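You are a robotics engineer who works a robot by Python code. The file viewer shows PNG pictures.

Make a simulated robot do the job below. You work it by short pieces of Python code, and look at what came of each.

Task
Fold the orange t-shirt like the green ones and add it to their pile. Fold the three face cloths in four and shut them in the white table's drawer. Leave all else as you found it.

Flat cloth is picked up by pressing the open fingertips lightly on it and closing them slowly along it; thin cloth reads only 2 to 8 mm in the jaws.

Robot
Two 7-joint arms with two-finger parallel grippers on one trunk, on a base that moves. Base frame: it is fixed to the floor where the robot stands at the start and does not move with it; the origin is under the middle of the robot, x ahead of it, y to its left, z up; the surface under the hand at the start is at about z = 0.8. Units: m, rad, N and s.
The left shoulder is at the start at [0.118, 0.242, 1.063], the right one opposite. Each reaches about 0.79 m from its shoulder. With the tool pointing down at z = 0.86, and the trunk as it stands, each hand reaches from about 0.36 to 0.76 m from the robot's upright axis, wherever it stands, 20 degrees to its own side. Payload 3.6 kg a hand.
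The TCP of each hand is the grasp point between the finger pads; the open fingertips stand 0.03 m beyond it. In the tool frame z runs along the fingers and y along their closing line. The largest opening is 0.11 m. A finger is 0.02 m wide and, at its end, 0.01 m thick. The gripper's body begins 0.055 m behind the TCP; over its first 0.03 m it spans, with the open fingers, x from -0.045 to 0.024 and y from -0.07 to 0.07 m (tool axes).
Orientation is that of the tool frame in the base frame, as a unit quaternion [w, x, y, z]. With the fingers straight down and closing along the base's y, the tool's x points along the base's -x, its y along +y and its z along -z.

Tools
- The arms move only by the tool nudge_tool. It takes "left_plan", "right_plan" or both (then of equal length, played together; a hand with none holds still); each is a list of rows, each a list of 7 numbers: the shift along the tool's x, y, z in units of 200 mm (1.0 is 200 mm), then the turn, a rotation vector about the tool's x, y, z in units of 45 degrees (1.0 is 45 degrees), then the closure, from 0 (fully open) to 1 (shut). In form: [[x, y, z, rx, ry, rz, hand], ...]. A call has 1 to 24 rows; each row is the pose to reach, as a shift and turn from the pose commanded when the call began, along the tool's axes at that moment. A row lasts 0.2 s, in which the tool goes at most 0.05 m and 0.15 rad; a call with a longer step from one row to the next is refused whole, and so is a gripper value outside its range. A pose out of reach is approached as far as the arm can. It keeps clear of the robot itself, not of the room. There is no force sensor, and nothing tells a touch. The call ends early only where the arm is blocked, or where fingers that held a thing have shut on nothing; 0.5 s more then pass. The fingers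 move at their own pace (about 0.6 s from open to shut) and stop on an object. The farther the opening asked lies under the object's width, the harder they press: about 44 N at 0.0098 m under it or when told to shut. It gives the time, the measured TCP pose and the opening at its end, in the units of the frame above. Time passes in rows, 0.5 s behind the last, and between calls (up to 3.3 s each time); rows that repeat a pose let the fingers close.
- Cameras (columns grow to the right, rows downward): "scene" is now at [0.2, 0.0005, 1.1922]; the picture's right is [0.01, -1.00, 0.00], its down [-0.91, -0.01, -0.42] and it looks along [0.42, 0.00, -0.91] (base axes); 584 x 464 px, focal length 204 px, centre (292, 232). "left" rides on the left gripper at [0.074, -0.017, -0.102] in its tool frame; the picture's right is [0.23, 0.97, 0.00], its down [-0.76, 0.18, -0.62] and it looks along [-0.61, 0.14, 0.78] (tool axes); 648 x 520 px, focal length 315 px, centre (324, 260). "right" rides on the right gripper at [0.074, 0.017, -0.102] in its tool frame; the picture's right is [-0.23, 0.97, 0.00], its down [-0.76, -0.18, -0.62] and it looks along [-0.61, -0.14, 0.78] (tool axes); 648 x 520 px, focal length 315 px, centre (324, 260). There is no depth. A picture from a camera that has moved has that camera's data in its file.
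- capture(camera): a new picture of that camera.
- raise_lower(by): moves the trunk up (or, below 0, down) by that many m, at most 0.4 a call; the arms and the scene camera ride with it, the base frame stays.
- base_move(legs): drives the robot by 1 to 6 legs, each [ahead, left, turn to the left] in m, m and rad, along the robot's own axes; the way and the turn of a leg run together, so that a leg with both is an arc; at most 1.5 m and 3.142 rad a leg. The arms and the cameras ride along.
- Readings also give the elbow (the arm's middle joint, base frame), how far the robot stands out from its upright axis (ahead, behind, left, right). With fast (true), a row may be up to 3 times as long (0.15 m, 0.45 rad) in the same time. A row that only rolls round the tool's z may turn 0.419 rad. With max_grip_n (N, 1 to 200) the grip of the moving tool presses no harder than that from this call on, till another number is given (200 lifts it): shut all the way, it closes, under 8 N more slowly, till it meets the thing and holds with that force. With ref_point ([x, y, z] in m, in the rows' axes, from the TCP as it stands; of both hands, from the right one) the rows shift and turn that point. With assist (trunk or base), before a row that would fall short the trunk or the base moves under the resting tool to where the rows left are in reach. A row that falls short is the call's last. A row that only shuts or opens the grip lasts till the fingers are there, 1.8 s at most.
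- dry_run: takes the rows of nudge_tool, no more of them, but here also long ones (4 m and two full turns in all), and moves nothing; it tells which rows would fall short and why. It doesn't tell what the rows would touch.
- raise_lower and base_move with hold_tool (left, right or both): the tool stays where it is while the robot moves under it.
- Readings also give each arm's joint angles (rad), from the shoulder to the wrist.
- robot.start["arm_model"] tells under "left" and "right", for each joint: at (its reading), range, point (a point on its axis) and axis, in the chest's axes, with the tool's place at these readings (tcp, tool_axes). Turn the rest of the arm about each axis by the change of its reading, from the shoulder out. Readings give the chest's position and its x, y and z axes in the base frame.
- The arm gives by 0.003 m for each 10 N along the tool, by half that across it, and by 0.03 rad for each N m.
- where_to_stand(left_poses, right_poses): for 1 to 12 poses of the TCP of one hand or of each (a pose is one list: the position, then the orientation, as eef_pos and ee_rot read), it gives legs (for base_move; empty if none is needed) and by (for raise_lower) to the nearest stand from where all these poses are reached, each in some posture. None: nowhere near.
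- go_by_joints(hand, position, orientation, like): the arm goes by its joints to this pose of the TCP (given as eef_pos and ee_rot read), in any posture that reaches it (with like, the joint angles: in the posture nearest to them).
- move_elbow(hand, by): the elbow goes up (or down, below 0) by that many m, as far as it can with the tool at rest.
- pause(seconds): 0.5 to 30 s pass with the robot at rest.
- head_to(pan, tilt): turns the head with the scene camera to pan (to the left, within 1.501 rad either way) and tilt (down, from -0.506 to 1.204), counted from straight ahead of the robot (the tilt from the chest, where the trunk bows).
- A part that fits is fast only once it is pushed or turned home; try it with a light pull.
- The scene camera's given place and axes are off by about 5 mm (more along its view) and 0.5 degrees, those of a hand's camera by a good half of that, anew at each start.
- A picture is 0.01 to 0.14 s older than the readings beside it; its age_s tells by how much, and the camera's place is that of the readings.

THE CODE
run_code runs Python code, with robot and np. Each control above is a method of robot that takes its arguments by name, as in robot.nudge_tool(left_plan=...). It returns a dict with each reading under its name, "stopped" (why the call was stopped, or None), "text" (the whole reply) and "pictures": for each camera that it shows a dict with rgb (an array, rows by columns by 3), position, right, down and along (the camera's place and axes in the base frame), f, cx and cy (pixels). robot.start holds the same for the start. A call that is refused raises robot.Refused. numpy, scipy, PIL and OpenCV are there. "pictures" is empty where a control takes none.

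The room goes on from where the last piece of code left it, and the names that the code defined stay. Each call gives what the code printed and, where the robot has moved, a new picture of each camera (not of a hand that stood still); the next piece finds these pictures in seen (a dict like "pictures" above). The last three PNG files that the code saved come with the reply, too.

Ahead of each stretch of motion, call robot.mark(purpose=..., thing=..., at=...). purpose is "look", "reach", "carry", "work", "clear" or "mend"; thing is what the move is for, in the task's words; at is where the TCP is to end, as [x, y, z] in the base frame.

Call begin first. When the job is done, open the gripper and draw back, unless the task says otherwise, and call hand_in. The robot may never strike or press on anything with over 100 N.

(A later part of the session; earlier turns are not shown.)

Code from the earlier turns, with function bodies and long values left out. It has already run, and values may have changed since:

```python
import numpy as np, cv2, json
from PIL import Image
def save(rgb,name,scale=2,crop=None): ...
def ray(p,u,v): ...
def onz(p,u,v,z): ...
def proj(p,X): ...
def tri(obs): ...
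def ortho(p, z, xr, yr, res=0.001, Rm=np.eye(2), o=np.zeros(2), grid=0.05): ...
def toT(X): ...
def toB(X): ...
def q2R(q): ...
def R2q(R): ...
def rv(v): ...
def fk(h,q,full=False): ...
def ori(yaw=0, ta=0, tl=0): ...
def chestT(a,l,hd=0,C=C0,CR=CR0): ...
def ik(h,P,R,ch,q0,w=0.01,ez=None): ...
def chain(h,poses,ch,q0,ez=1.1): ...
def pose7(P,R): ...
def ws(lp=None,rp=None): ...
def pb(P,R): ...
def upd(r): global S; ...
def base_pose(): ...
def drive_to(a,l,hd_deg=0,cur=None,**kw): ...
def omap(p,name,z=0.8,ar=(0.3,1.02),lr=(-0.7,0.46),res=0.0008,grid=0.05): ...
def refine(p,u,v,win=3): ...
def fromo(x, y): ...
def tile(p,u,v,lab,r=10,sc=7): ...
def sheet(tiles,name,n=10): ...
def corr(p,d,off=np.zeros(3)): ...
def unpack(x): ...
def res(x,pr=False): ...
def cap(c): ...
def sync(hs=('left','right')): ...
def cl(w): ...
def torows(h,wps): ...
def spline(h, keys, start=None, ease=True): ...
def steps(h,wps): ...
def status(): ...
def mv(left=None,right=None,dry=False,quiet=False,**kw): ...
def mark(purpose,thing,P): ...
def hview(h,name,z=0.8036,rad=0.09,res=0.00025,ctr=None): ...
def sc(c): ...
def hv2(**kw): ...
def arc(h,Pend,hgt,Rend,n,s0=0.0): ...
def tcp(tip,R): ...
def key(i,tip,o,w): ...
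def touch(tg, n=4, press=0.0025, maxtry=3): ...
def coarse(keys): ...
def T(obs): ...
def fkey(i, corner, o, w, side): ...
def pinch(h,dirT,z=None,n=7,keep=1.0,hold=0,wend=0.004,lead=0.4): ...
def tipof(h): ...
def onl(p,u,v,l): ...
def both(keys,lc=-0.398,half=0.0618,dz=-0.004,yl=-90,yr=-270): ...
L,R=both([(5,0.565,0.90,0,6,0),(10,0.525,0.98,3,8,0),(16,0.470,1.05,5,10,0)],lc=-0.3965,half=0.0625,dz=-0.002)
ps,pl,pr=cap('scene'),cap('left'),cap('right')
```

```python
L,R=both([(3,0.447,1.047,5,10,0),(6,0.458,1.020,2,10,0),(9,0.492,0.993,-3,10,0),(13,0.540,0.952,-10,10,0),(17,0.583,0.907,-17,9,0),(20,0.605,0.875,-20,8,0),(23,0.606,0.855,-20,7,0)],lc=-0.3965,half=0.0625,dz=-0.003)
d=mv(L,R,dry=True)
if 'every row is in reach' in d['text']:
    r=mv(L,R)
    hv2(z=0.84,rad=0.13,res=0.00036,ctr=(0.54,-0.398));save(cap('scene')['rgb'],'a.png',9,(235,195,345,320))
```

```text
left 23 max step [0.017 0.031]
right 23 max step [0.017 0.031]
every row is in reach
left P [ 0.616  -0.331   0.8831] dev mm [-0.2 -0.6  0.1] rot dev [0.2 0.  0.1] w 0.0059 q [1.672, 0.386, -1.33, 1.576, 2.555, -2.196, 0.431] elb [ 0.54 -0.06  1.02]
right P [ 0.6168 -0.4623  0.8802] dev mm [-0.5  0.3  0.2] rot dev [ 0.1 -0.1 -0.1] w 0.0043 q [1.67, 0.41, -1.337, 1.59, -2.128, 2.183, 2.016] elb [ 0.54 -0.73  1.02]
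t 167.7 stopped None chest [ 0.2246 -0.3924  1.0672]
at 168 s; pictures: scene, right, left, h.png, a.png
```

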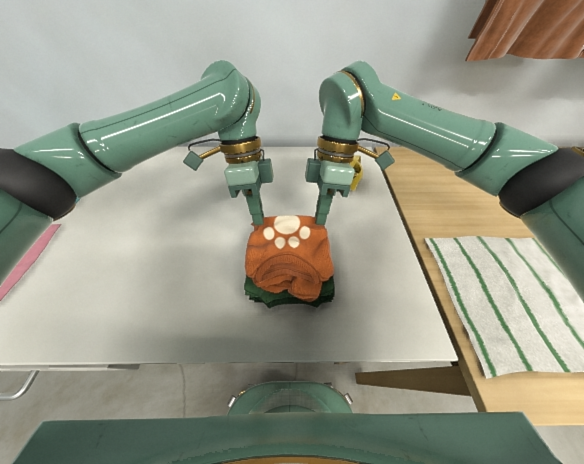

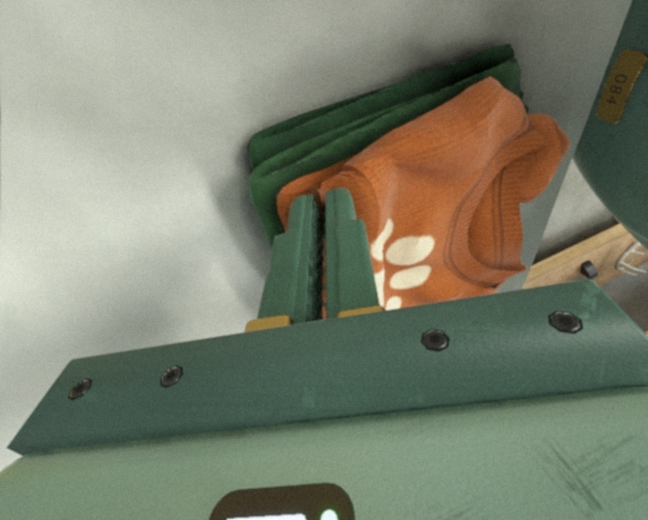

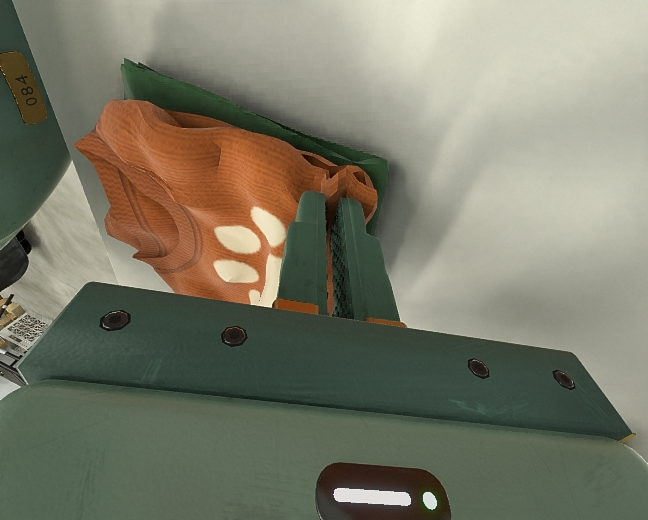

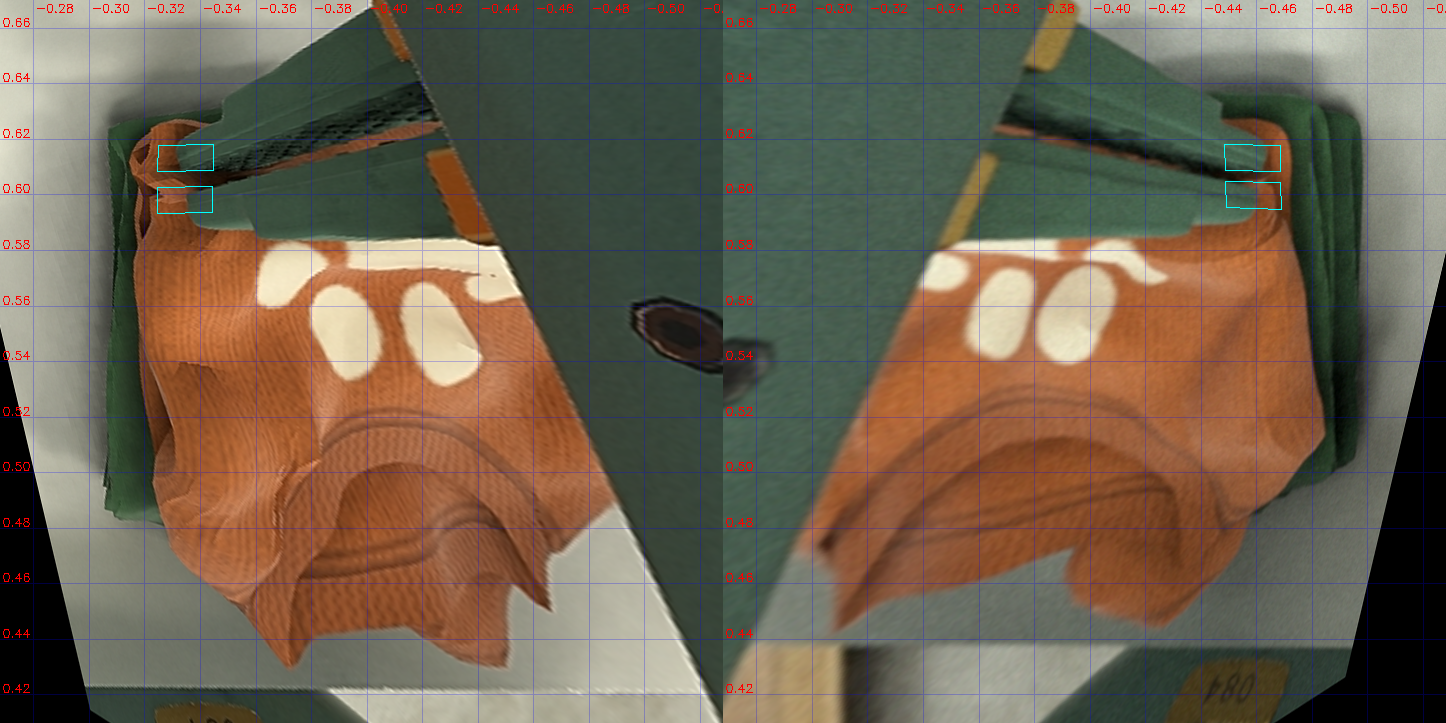

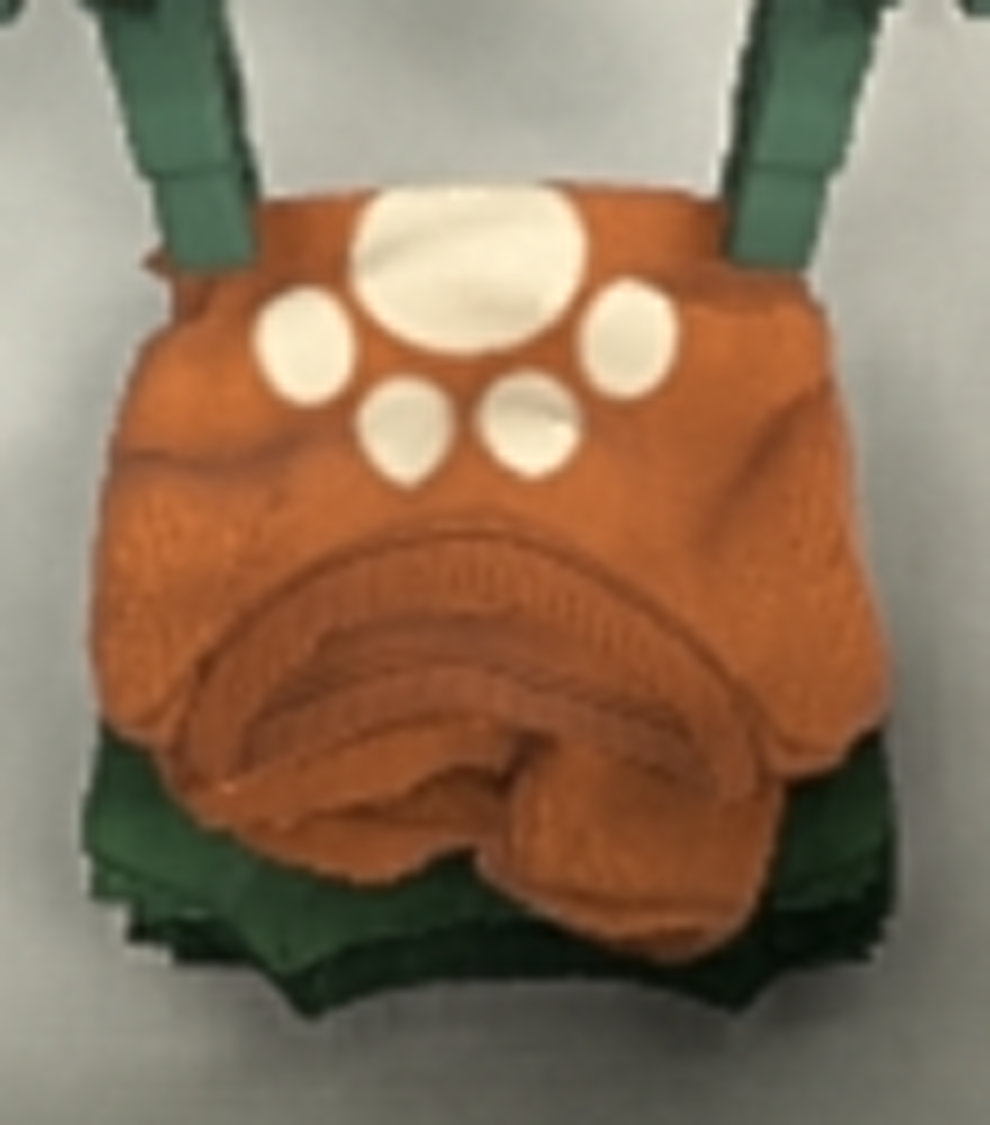

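```python
ps,pl,pr=cap('scene'),cap('left'),cap('right')
save(pl['rgb'],'b.png',4,(60,50,400,320));save(pr['rgb'],'c.png',4,(240,40,590,320))
print('L collar pt',T([(pl,76,145),(pr,524,268)]))
print('toe2',T([(pl,238,239),(pr,409,277),(ps,235+405/9,195+430/9)]))
print('toe3',T([(pl,236,271),(pr,410,250),(ps,235+530/9,195+425/9)]))
print('neck front',T([(pl,180,236),(pr,466,232),(ps,235+470/9,195+608/9)]))
print('hem R',T([(pr,565,148),(ps,235+680/9,195+955/9)]))
print('R shoulder',T([(pr,490,77),(ps,235+888/9,195+690/9)]))
```

```text
L collar pt (array([ 0.4722, -0.347 ,  0.8625]), [array([ 9.4, -0.7]), array([6.4, 1.7])])
toe2 (array([ 0.5598, -0.3784,  0.8487]), [array([ 5.2, -2.7]), array([5.4, 0.9]), array([ 0.8, -0.4])])
toe3 (array([ 0.5599, -0.4058,  0.8506]), [array([ 4.6, -2.1]), array([5.7, 0.2]), array([ 0.6, -0.5])])
neck front (array([ 0.517 , -0.3949,  0.8484]), [array([ 4.7, -6.3]), array([6.7, 2. ]), array([ 1.8, -1.1])])
hem R (array([ 0.4467, -0.4285,  0.8406]), [array([ 4.2, -6.6]), array([-2. , -1.2])])
R shoulder (array([ 0.504 , -0.4805,  0.8302]), [array([ 0.8, -1.7]), array([-0.4, -0.2])])
at 172 s; pictures: b.png, c.png
```

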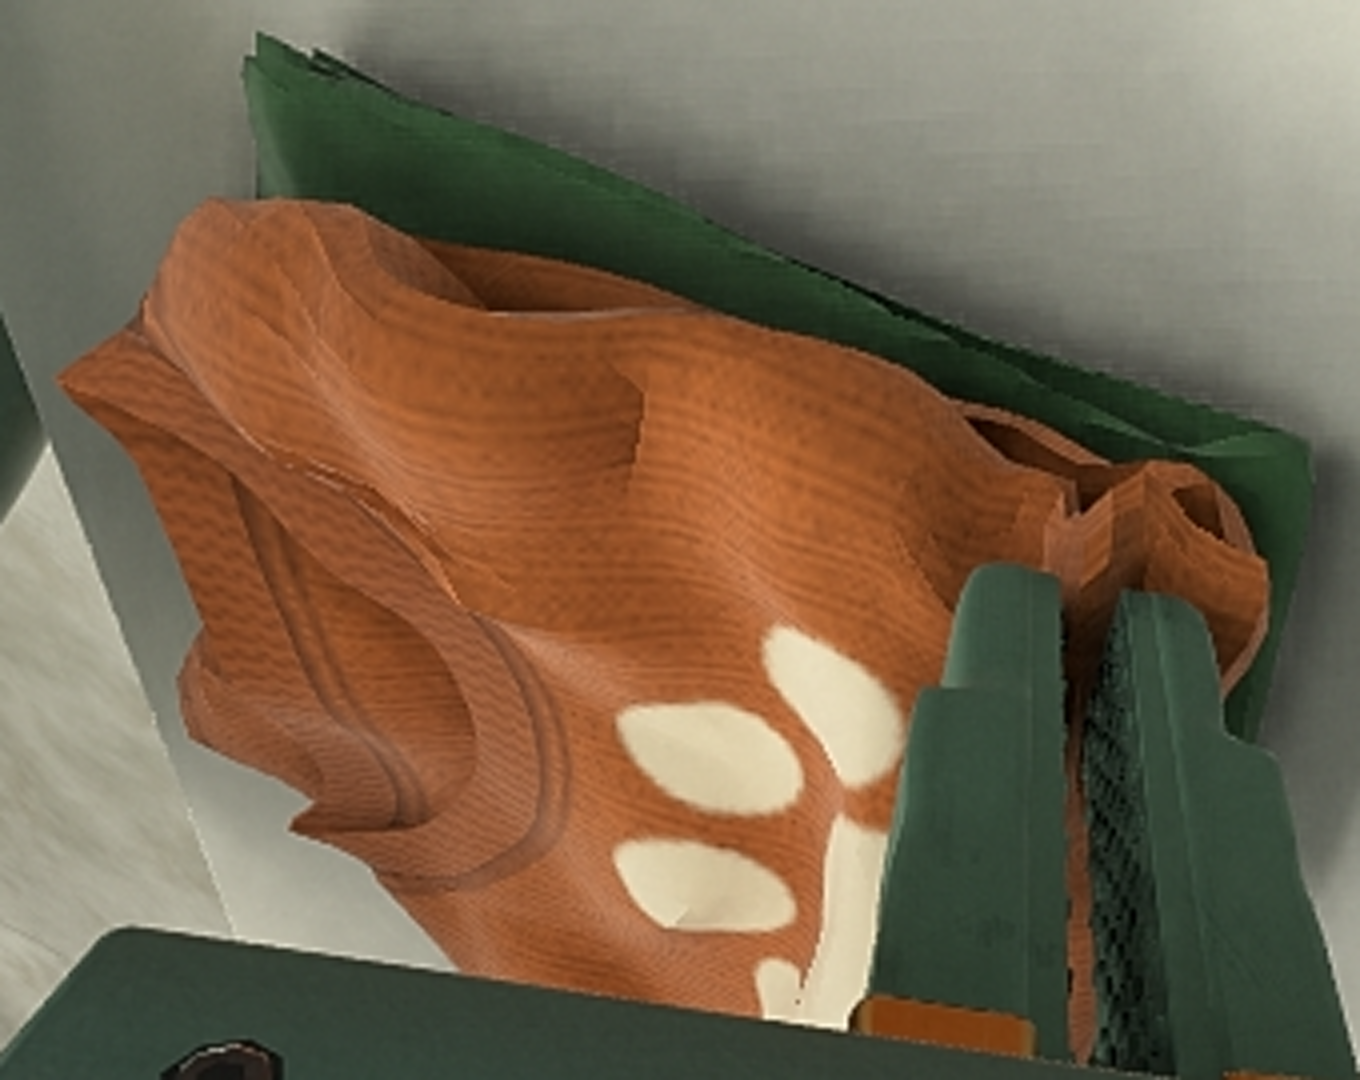

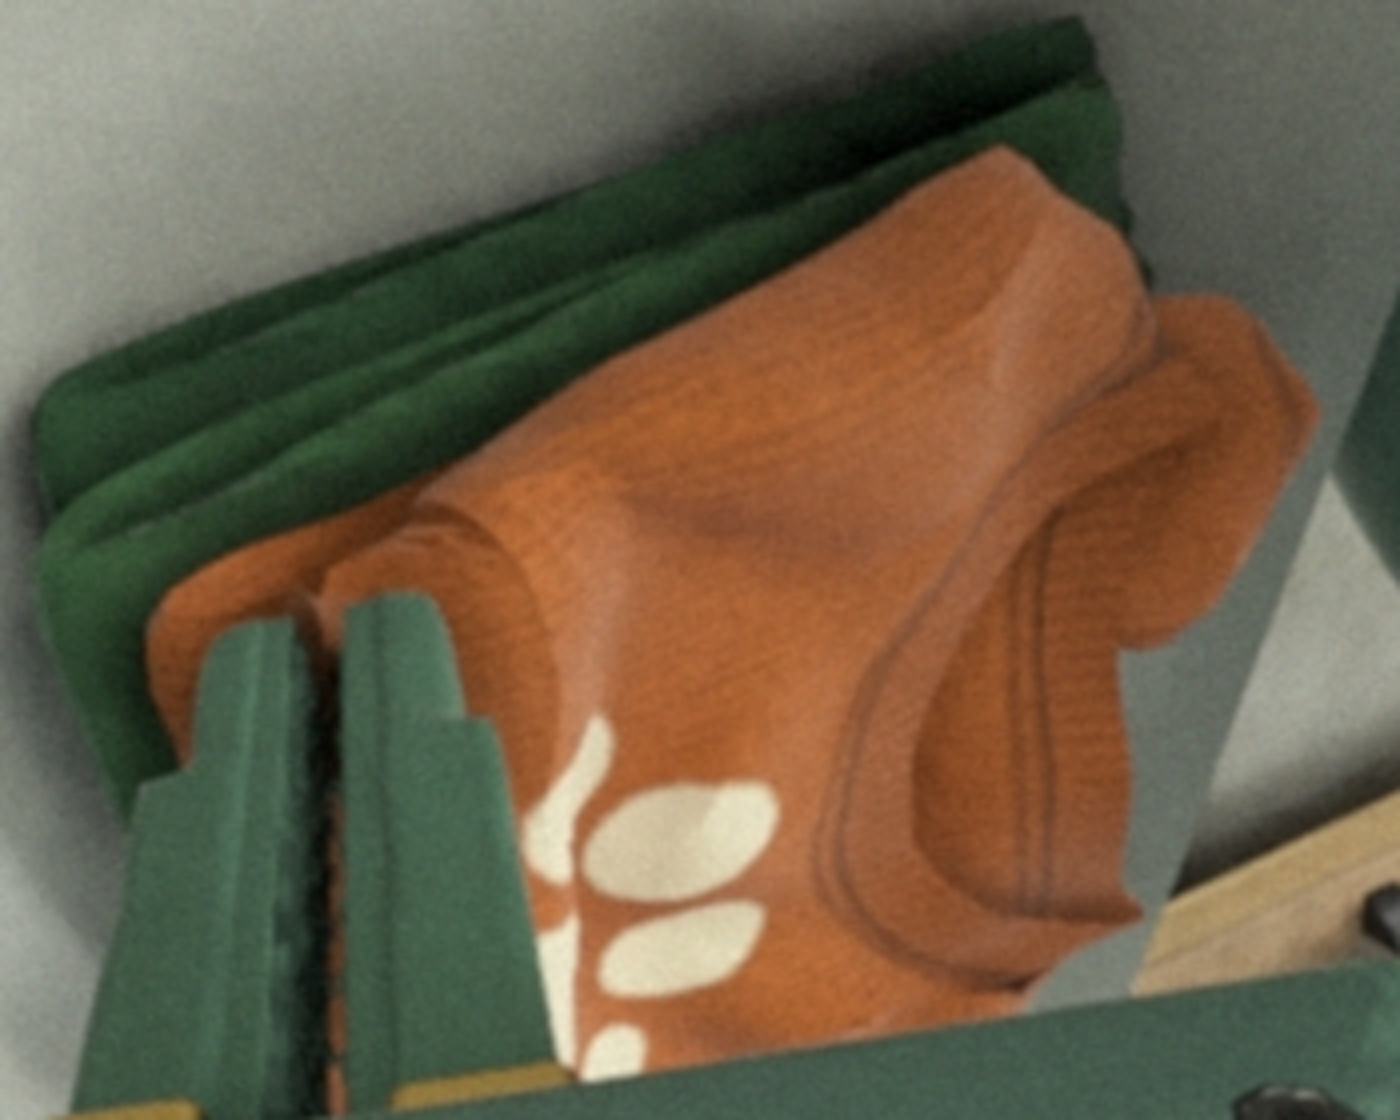

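```python
L=spline('left',[key(3,(0.613,-0.334,0.858),(-90,-12,-7),0.028),key(6,(0.622,-0.333,0.875),(-90,-8,-7),0.035),key(13,(0.62,-0.22,0.93),(-70,0,-5),0.04)])
R=spline('right',[key(3,(0.614,-0.459,0.855),(-270,-12,7),0.028),key(6,(0.623,-0.460,0.872),(-270,-8,7),0.035),key(13,(0.62,-0.60,0.93),(-250,0,3),0.04)])
d=mv(L,R,dry=True)
if 'every row is in reach' in d['text']:
    mark("clear","orange t-shirt",L[-1][0])
    r=mv(L,R)
    ps=cap('scene');omap(ps,'o0.png',z=0.84,ar=(0.38,0.72),lr=(-0.56,-0.22),res=0.0004,grid=0.02)
```

```text
left 13 max step [0.025 0.053]
right 13 max step [0.03  0.055]
every row is in reach
left P [ 0.6198 -0.2174  0.9598] dev mm [-0.2  0.  -0.1] rot dev [-0.2  0.1 -0.1] w 0.0389 q [1.873, 0.77, -1.312, 1.932, 2.477, -2.161, 0.717] elb [0.49 0.05 1.08]
right P [ 0.6199 -0.6018  0.9595] dev mm [-0.1 -0.2 -0.5] rot dev [-0.1 -0.   0. ] w 0.0413 q [1.922, 0.85, -1.372, 1.944, -2.166, 2.168, 1.583] elb [ 0.47 -0.85  1.08]
t 178.8 stopped None chest [ 0.2247 -0.3922  1.0668]
at 179 s; pictures: scene, right, left, o0.png
```

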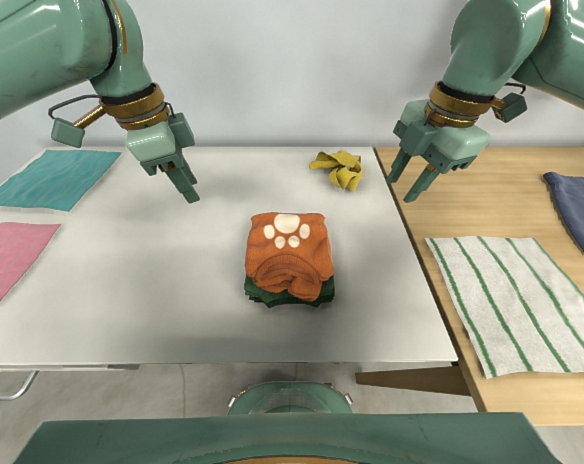

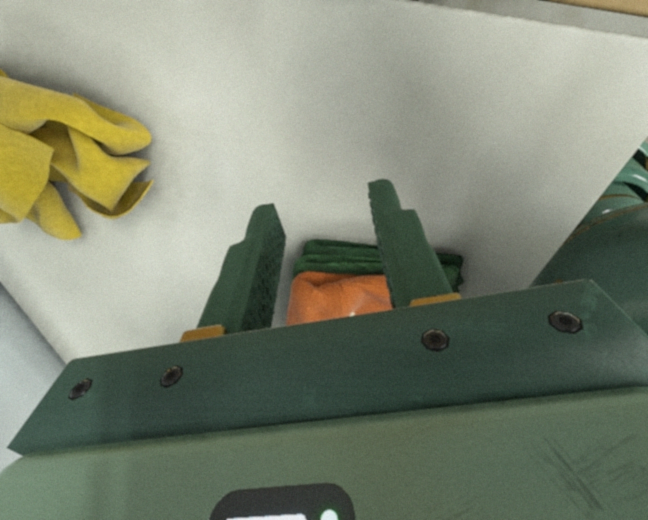

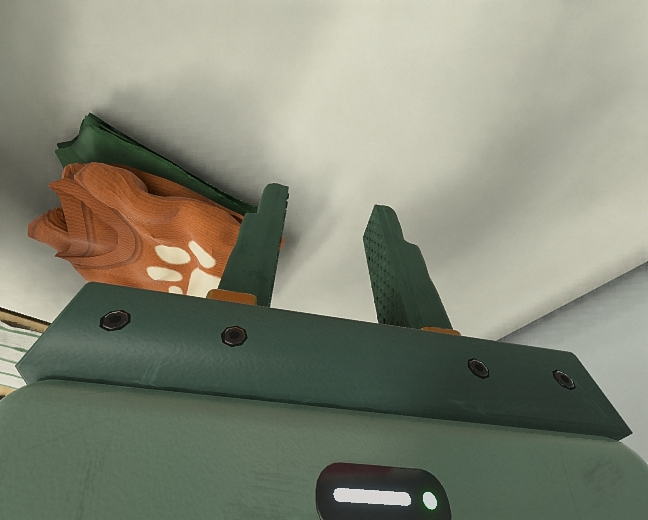

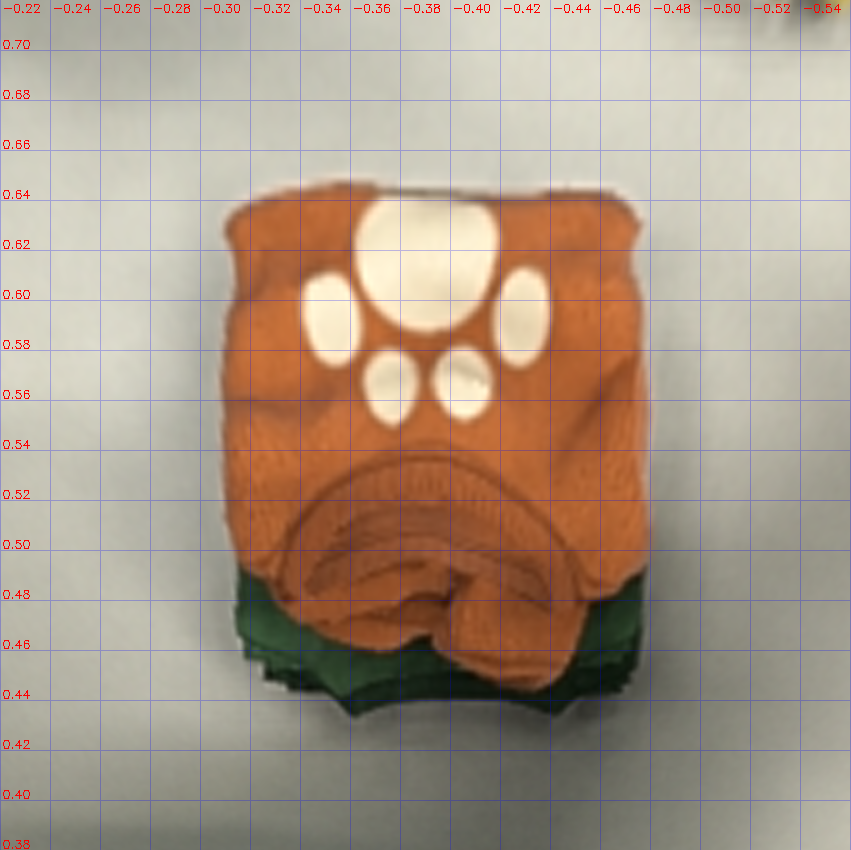

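```python
ps,pl,pr=cap('scene'),cap('left'),cap('right')
save(pl['rgb'],'b.png',5,(10,100,290,300));save(pr['rgb'],'c.png',5,(0,50,200,260));save(ps['rgb'],'a.png',6,(400,220,584,400))
```

```text
at 179 s; pictures: b.png, c.png, a.png
```

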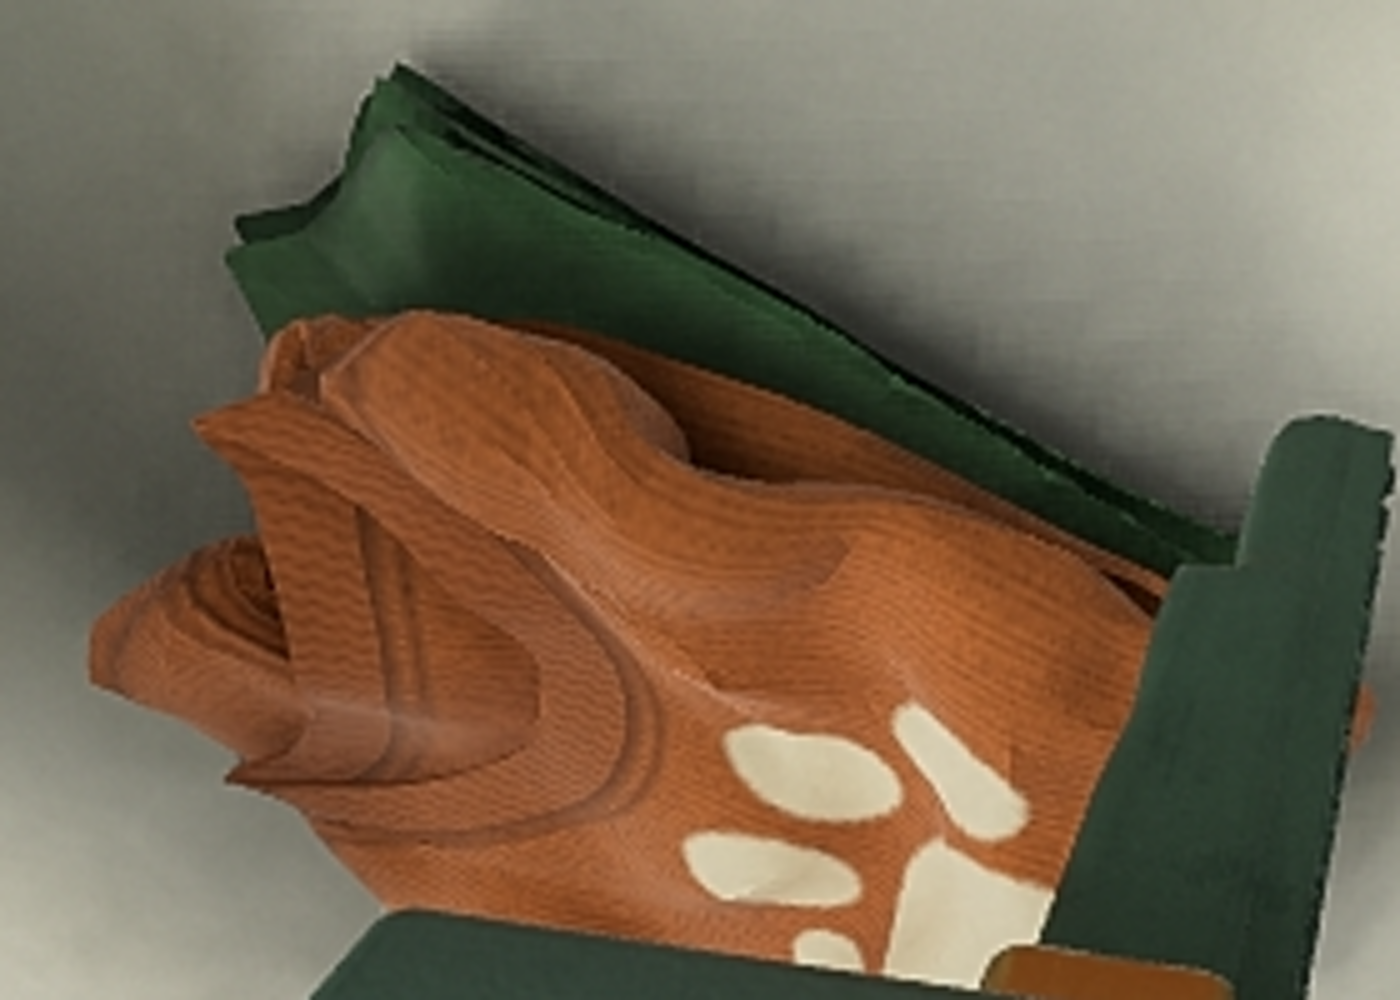

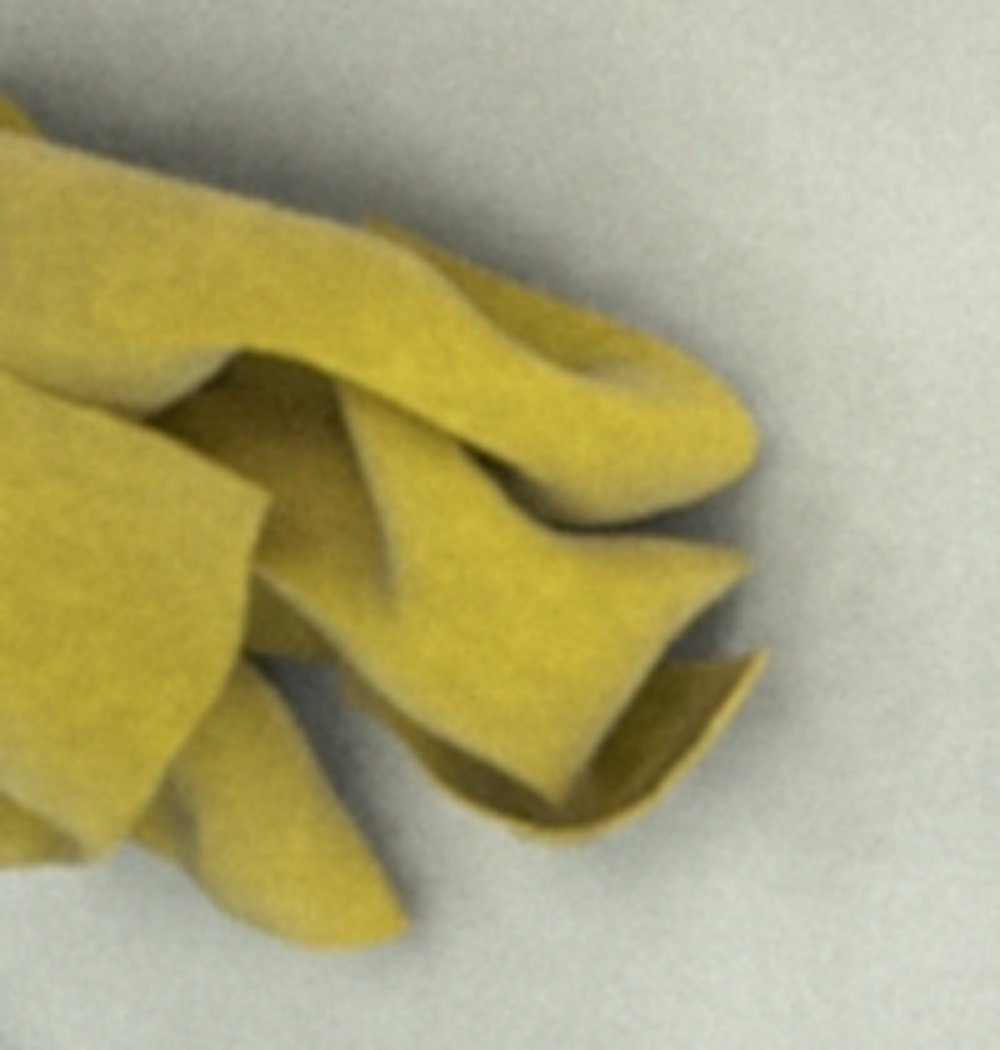

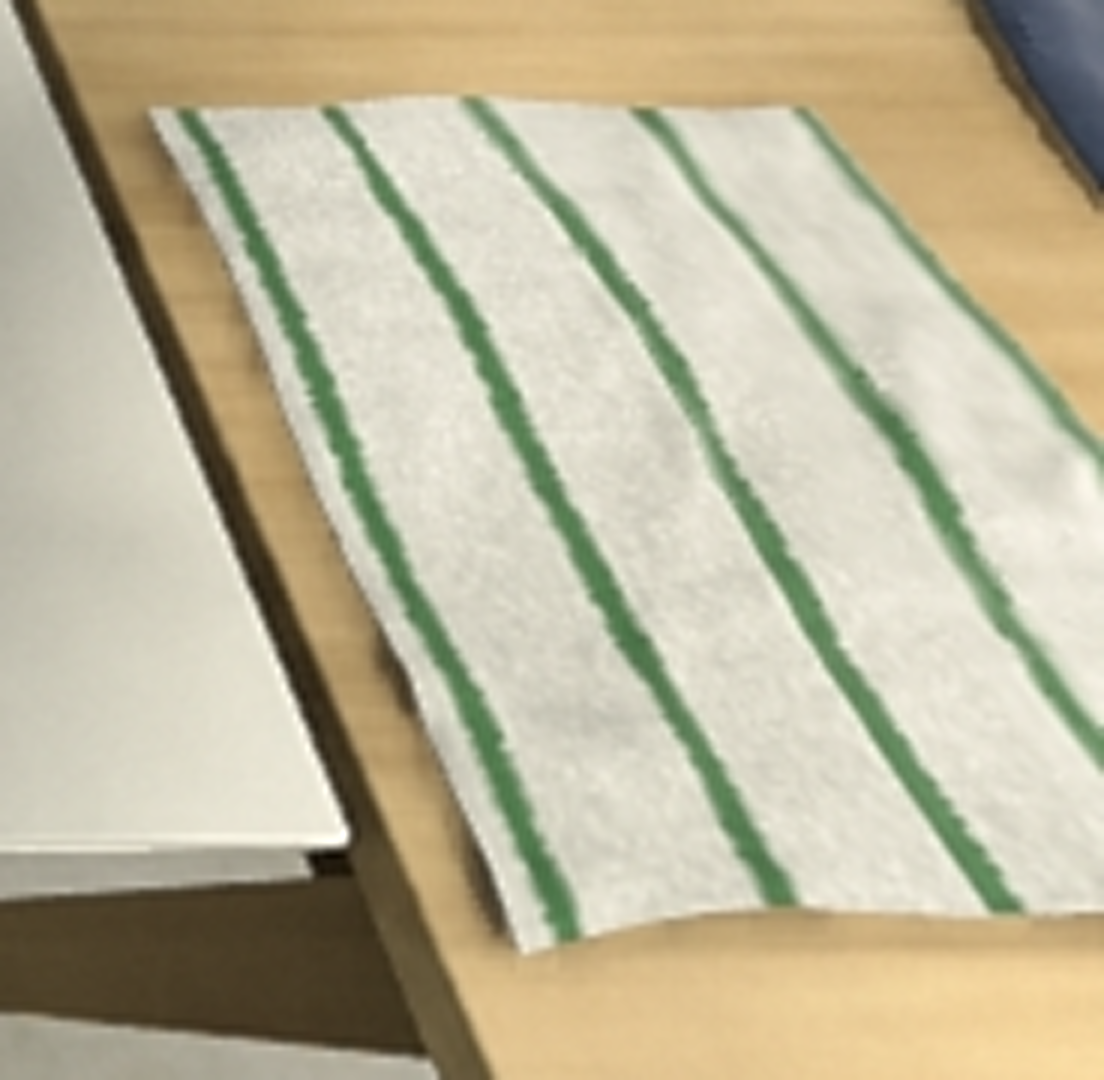

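```python
ims=[cap('scene')['rgb'].astype(np.float32) for _ in range(6)]
av=np.clip(np.mean(ims,0),0,255).astype(np.uint8)
cr=av[200:315,235:345].astype(np.float32); cr=np.clip((cr/255)**0.75*255*1.1,0,255).astype(np.uint8)
im=cv2.resize(cr,None,fx=11,fy=11,interpolation=cv2.INTER_LANCZOS4)
im=cv2.addWeighted(im,1.8,cv2.GaussianBlur(im,(0,0),9),-0.8,0)
Image.fromarray(im).save('a.png')
print('L collar pt',T([(pl,10+195/5,100+425/5),(ps,*proj(ps,toB([0.482,-0.342,0.84])))]))
print('R collar pt',T([(pl,10+225/5,100+782/5),(ps,*proj(ps,toB([0.475,-0.443,0.84])))]))
print('hem R',T([(pl,10+92/5,100+670/5),(ps,*proj(ps,toB([0.447,-0.44,0.84])))]))
print('hem L',T([(pl,10+290/5,100+325/5),(ps,*proj(ps,toB([0.472,-0.335,0.84])))]))
```

```text
L collar pt (array([ 0.4711, -0.3462,  0.8672]), [array([-0.1, -0.1]), array([ 0., -0.])])
R collar pt (array([ 0.4702, -0.4416,  0.8542]), [array([-0.5, -0.7]), array([ 0.2, -0.3])])
hem R (array([ 0.4448, -0.4389,  0.8452]), [array([0.6, 0.8]), array([-0.2,  0.4])])
hem L (array([ 0.4704, -0.3376,  0.8485]), [array([-1.9, -2.6]), array([ 0.7, -0.9])])
at 179 s; pictures: a.png
```

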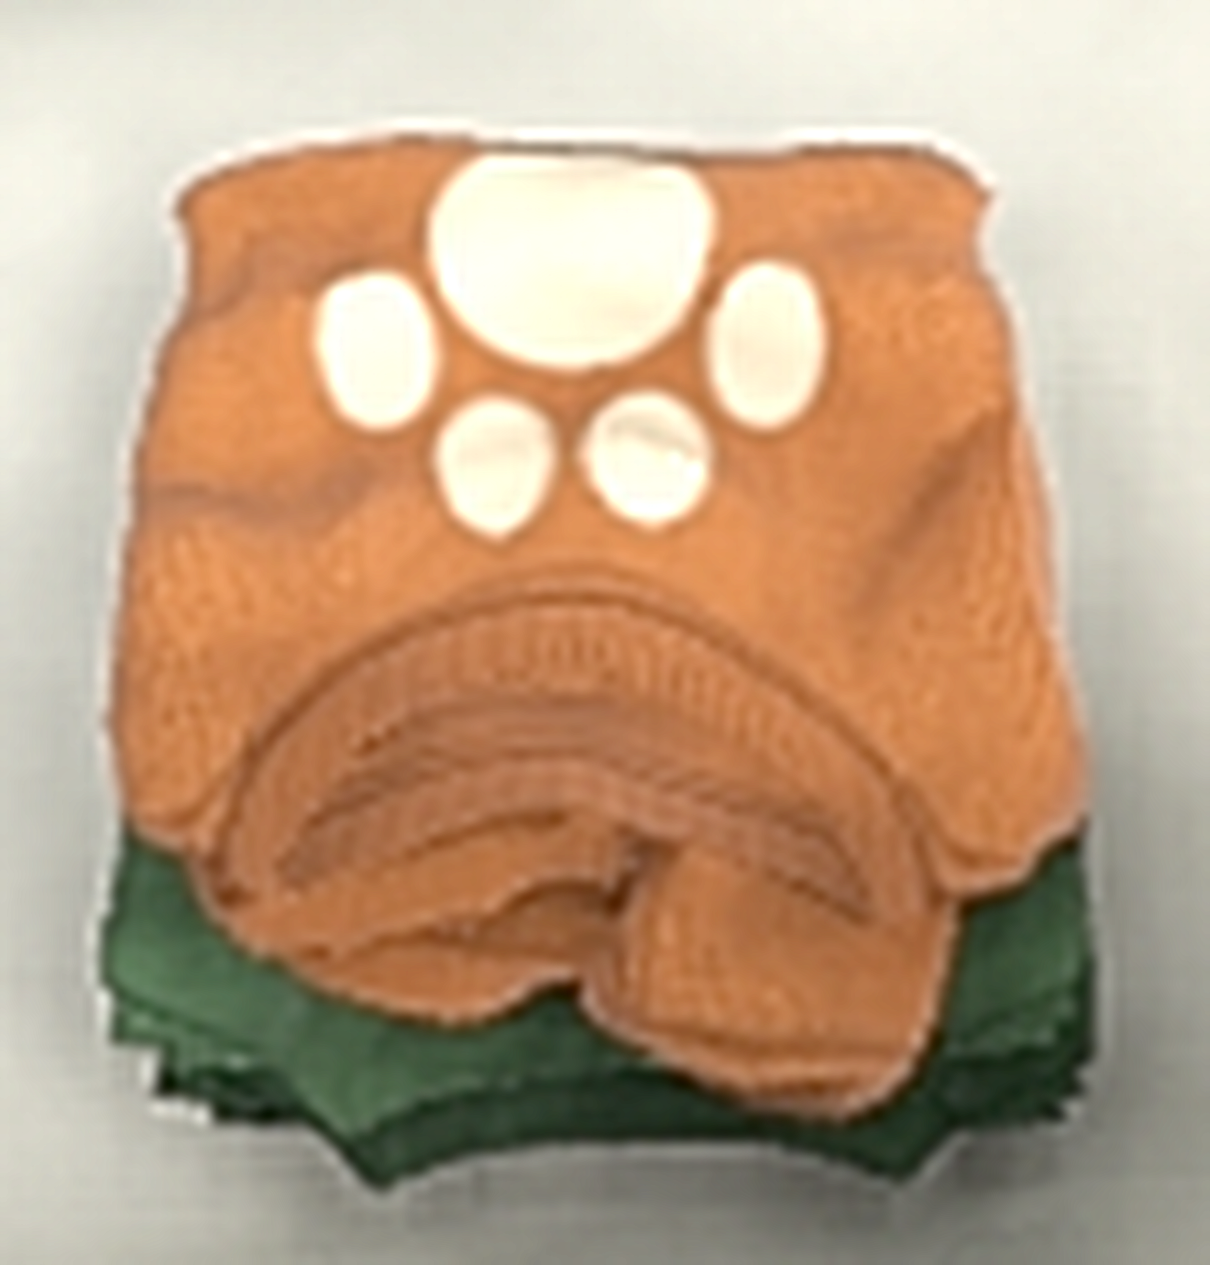

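```python
L=spline('left',[key(7,(0.55,-0.25,0.91),(-32,-6,-12),0.04),key(13,(0.503,-0.312,0.882),(0,-10,-25),0.04)])
R=spline('right',[key(7,(0.55,-0.55,0.905),(-212,-6,12),0.04),key(13,(0.500,-0.485,0.875),(-180,-10,25),0.04)])
d=mv(L,R,dry=True)
if 'every row is in reach' in d['text']:
    mark("mend","orange t-shirt (square its top half)",L[-1][0])
    r=mv(L,R)
    ps,pl,pr=cap('scene'),cap('left'),cap('right')
    save(pl['rgb'],'b.png',3,(40,60,440,330));save(pr['rgb'],'c.png',3,(40,0,440,330))
```

```text
left 13 max step [0.016 0.1  ]
right 13 max step [0.017 0.102]
every row is in reach
left P [ 0.5074 -0.2998  0.9088] dev mm [-0.6 -0.5  0.1] rot dev [-0.  -0.1 -0. ] w 0.0389 q [1.785, 0.834, -1.438, 2.281, 2.255, -1.485, 1.848] elb [0.47 0.06 1.05]
right P [ 0.5047 -0.4978  0.9019] dev mm [-0.3 -0.2  0.2] rot dev [ 0.2 -0.3 -0.2] w 0.0413 q [1.566, 0.855, -1.218, 2.306, -1.885, 1.655, 0.92] elb [ 0.46 -0.85  1.01]
t 181.9 stopped None chest [ 0.2243 -0.3922  1.0674]
at 182 s; pictures: scene, right, left, b.png, c.png
```

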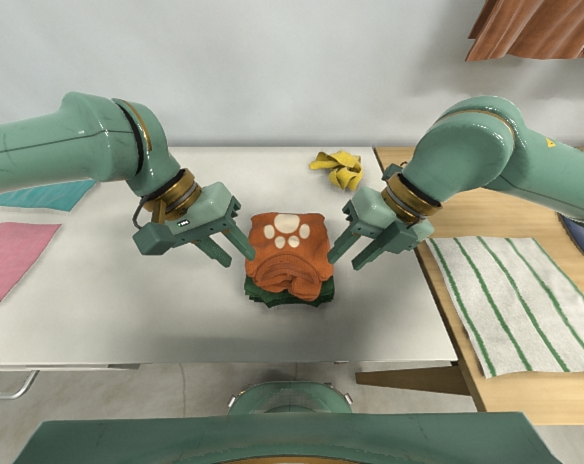

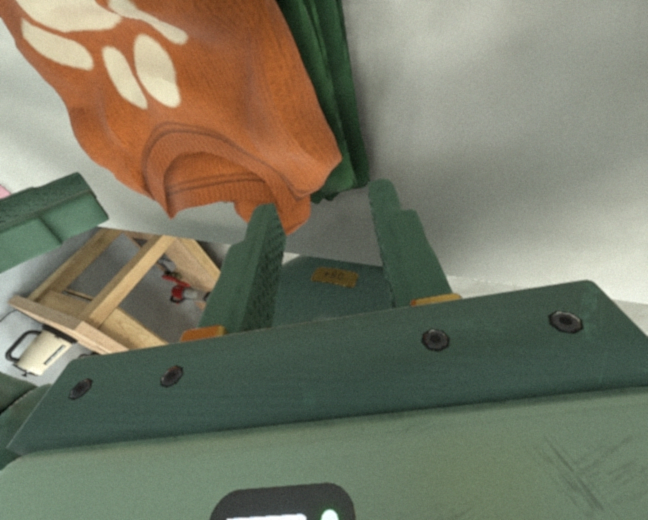

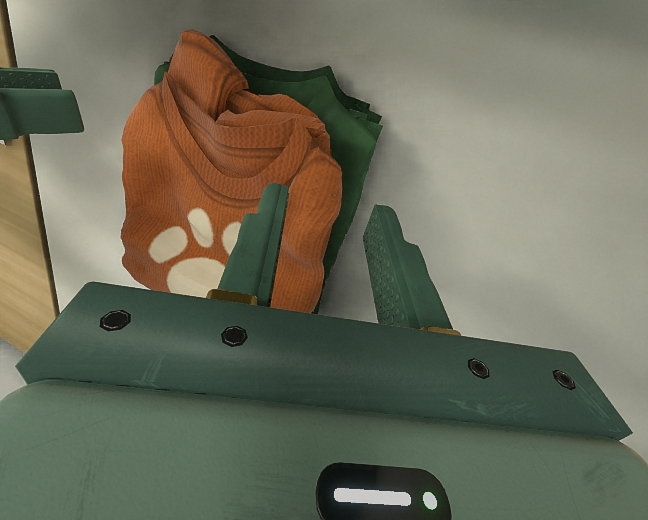

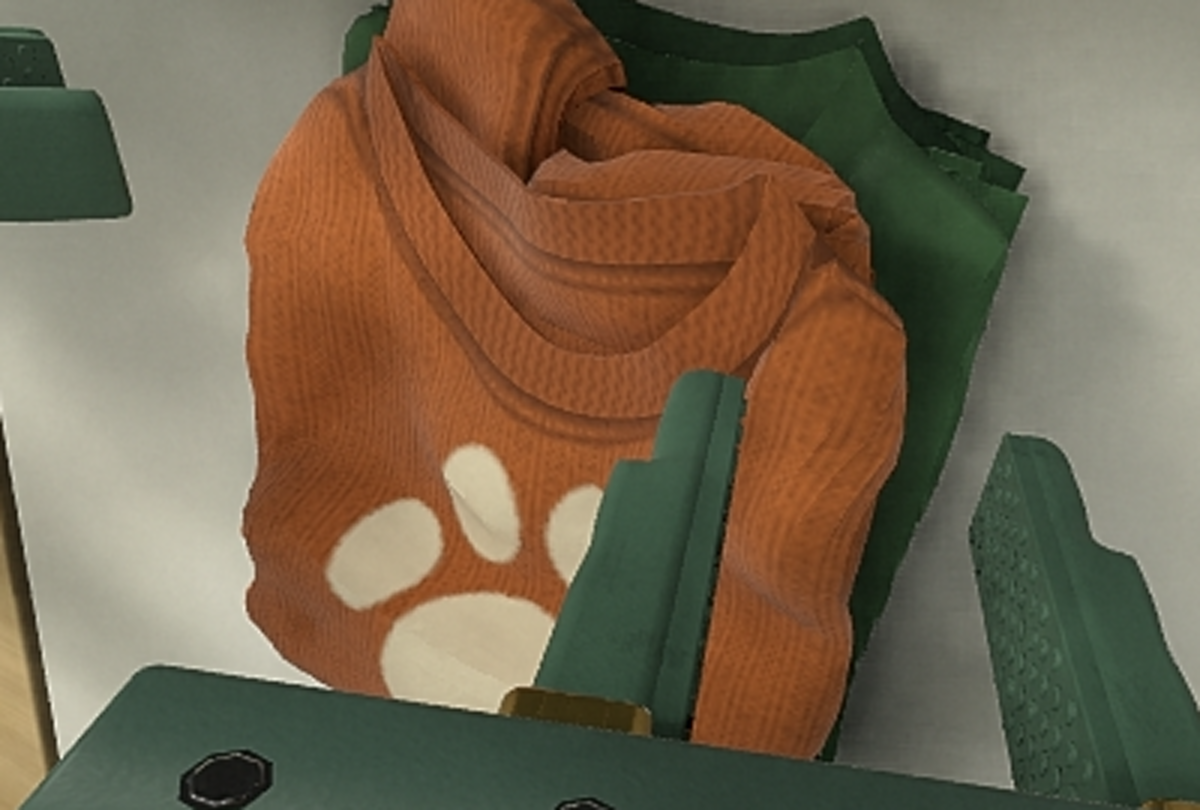

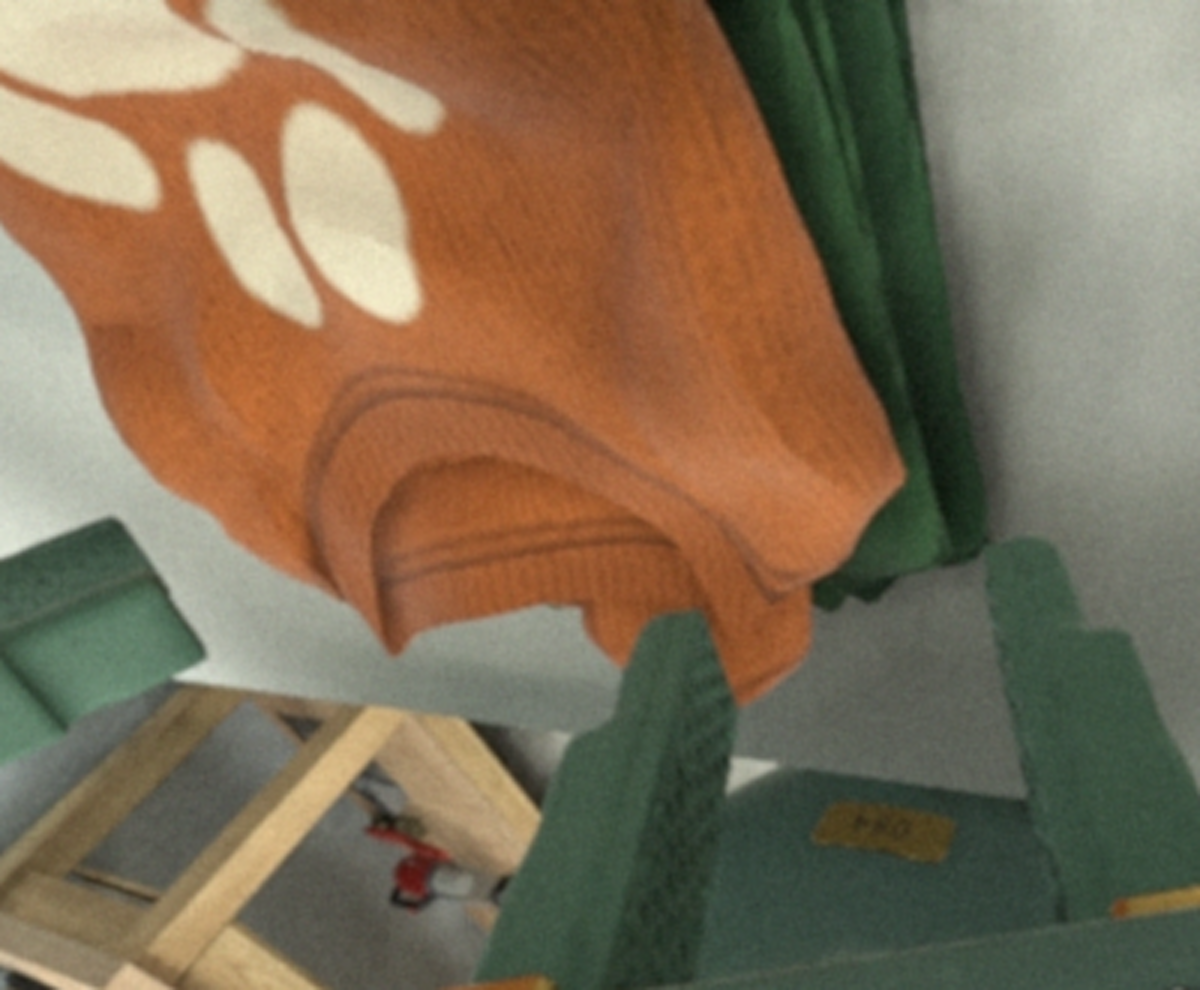

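```python
def so(a,l): return proj(ps,toB([a,l,0.84]))
print('L shoulder corner',T([(pl,40+835/3,60+265/3),(ps,*so(0.490,-0.330))]))
print('L side',T([(pl,40+905/3,60+335/3),(ps,*so(0.497,-0.315))]))
print('R side',T([(pr,40+905/3,475/3),(ps,*so(0.497,-0.478))]))
print('R corner',T([(pr,40+790/3,595/3),(ps,*so(0.482,-0.457))]))
print('R collar pt',T([(pl,40+380/3,60+38/3),(ps,*so(0.475,-0.443))]))
print('L collar pt',T([(pl,40+768/3,60+175/3),(pr,40+398/3,655/3)]))
save(pl['rgb'],'b.png',5,(110,15,400,230))
```

```text
L shoulder corner (array([ 0.4801, -0.3337,  0.8613]), [array([-1.1,  1.3]), array([-0.2,  0.5])])
L side (array([ 0.4877, -0.3191,  0.859 ]), [array([-1.2,  1.3]), array([-0.2,  0.5])])
R side (array([ 0.5007, -0.4779,  0.8341]), [array([3. , 1.5]), array([-0.8, -0.5])])
R corner (array([ 0.4814, -0.4538,  0.8461]), [array([4.3, 2.1]), array([-1.3, -0.9])])
R collar pt (array([ 0.4693, -0.4411,  0.8528]), [array([-0.7,  1.2]), array([-0.1,  0.5])])
L collar pt (array([ 0.471 , -0.3459,  0.8645]), [array([1.3, 5.4]), array([2.6, 2.6])])
at 182 s; pictures: b.png
```

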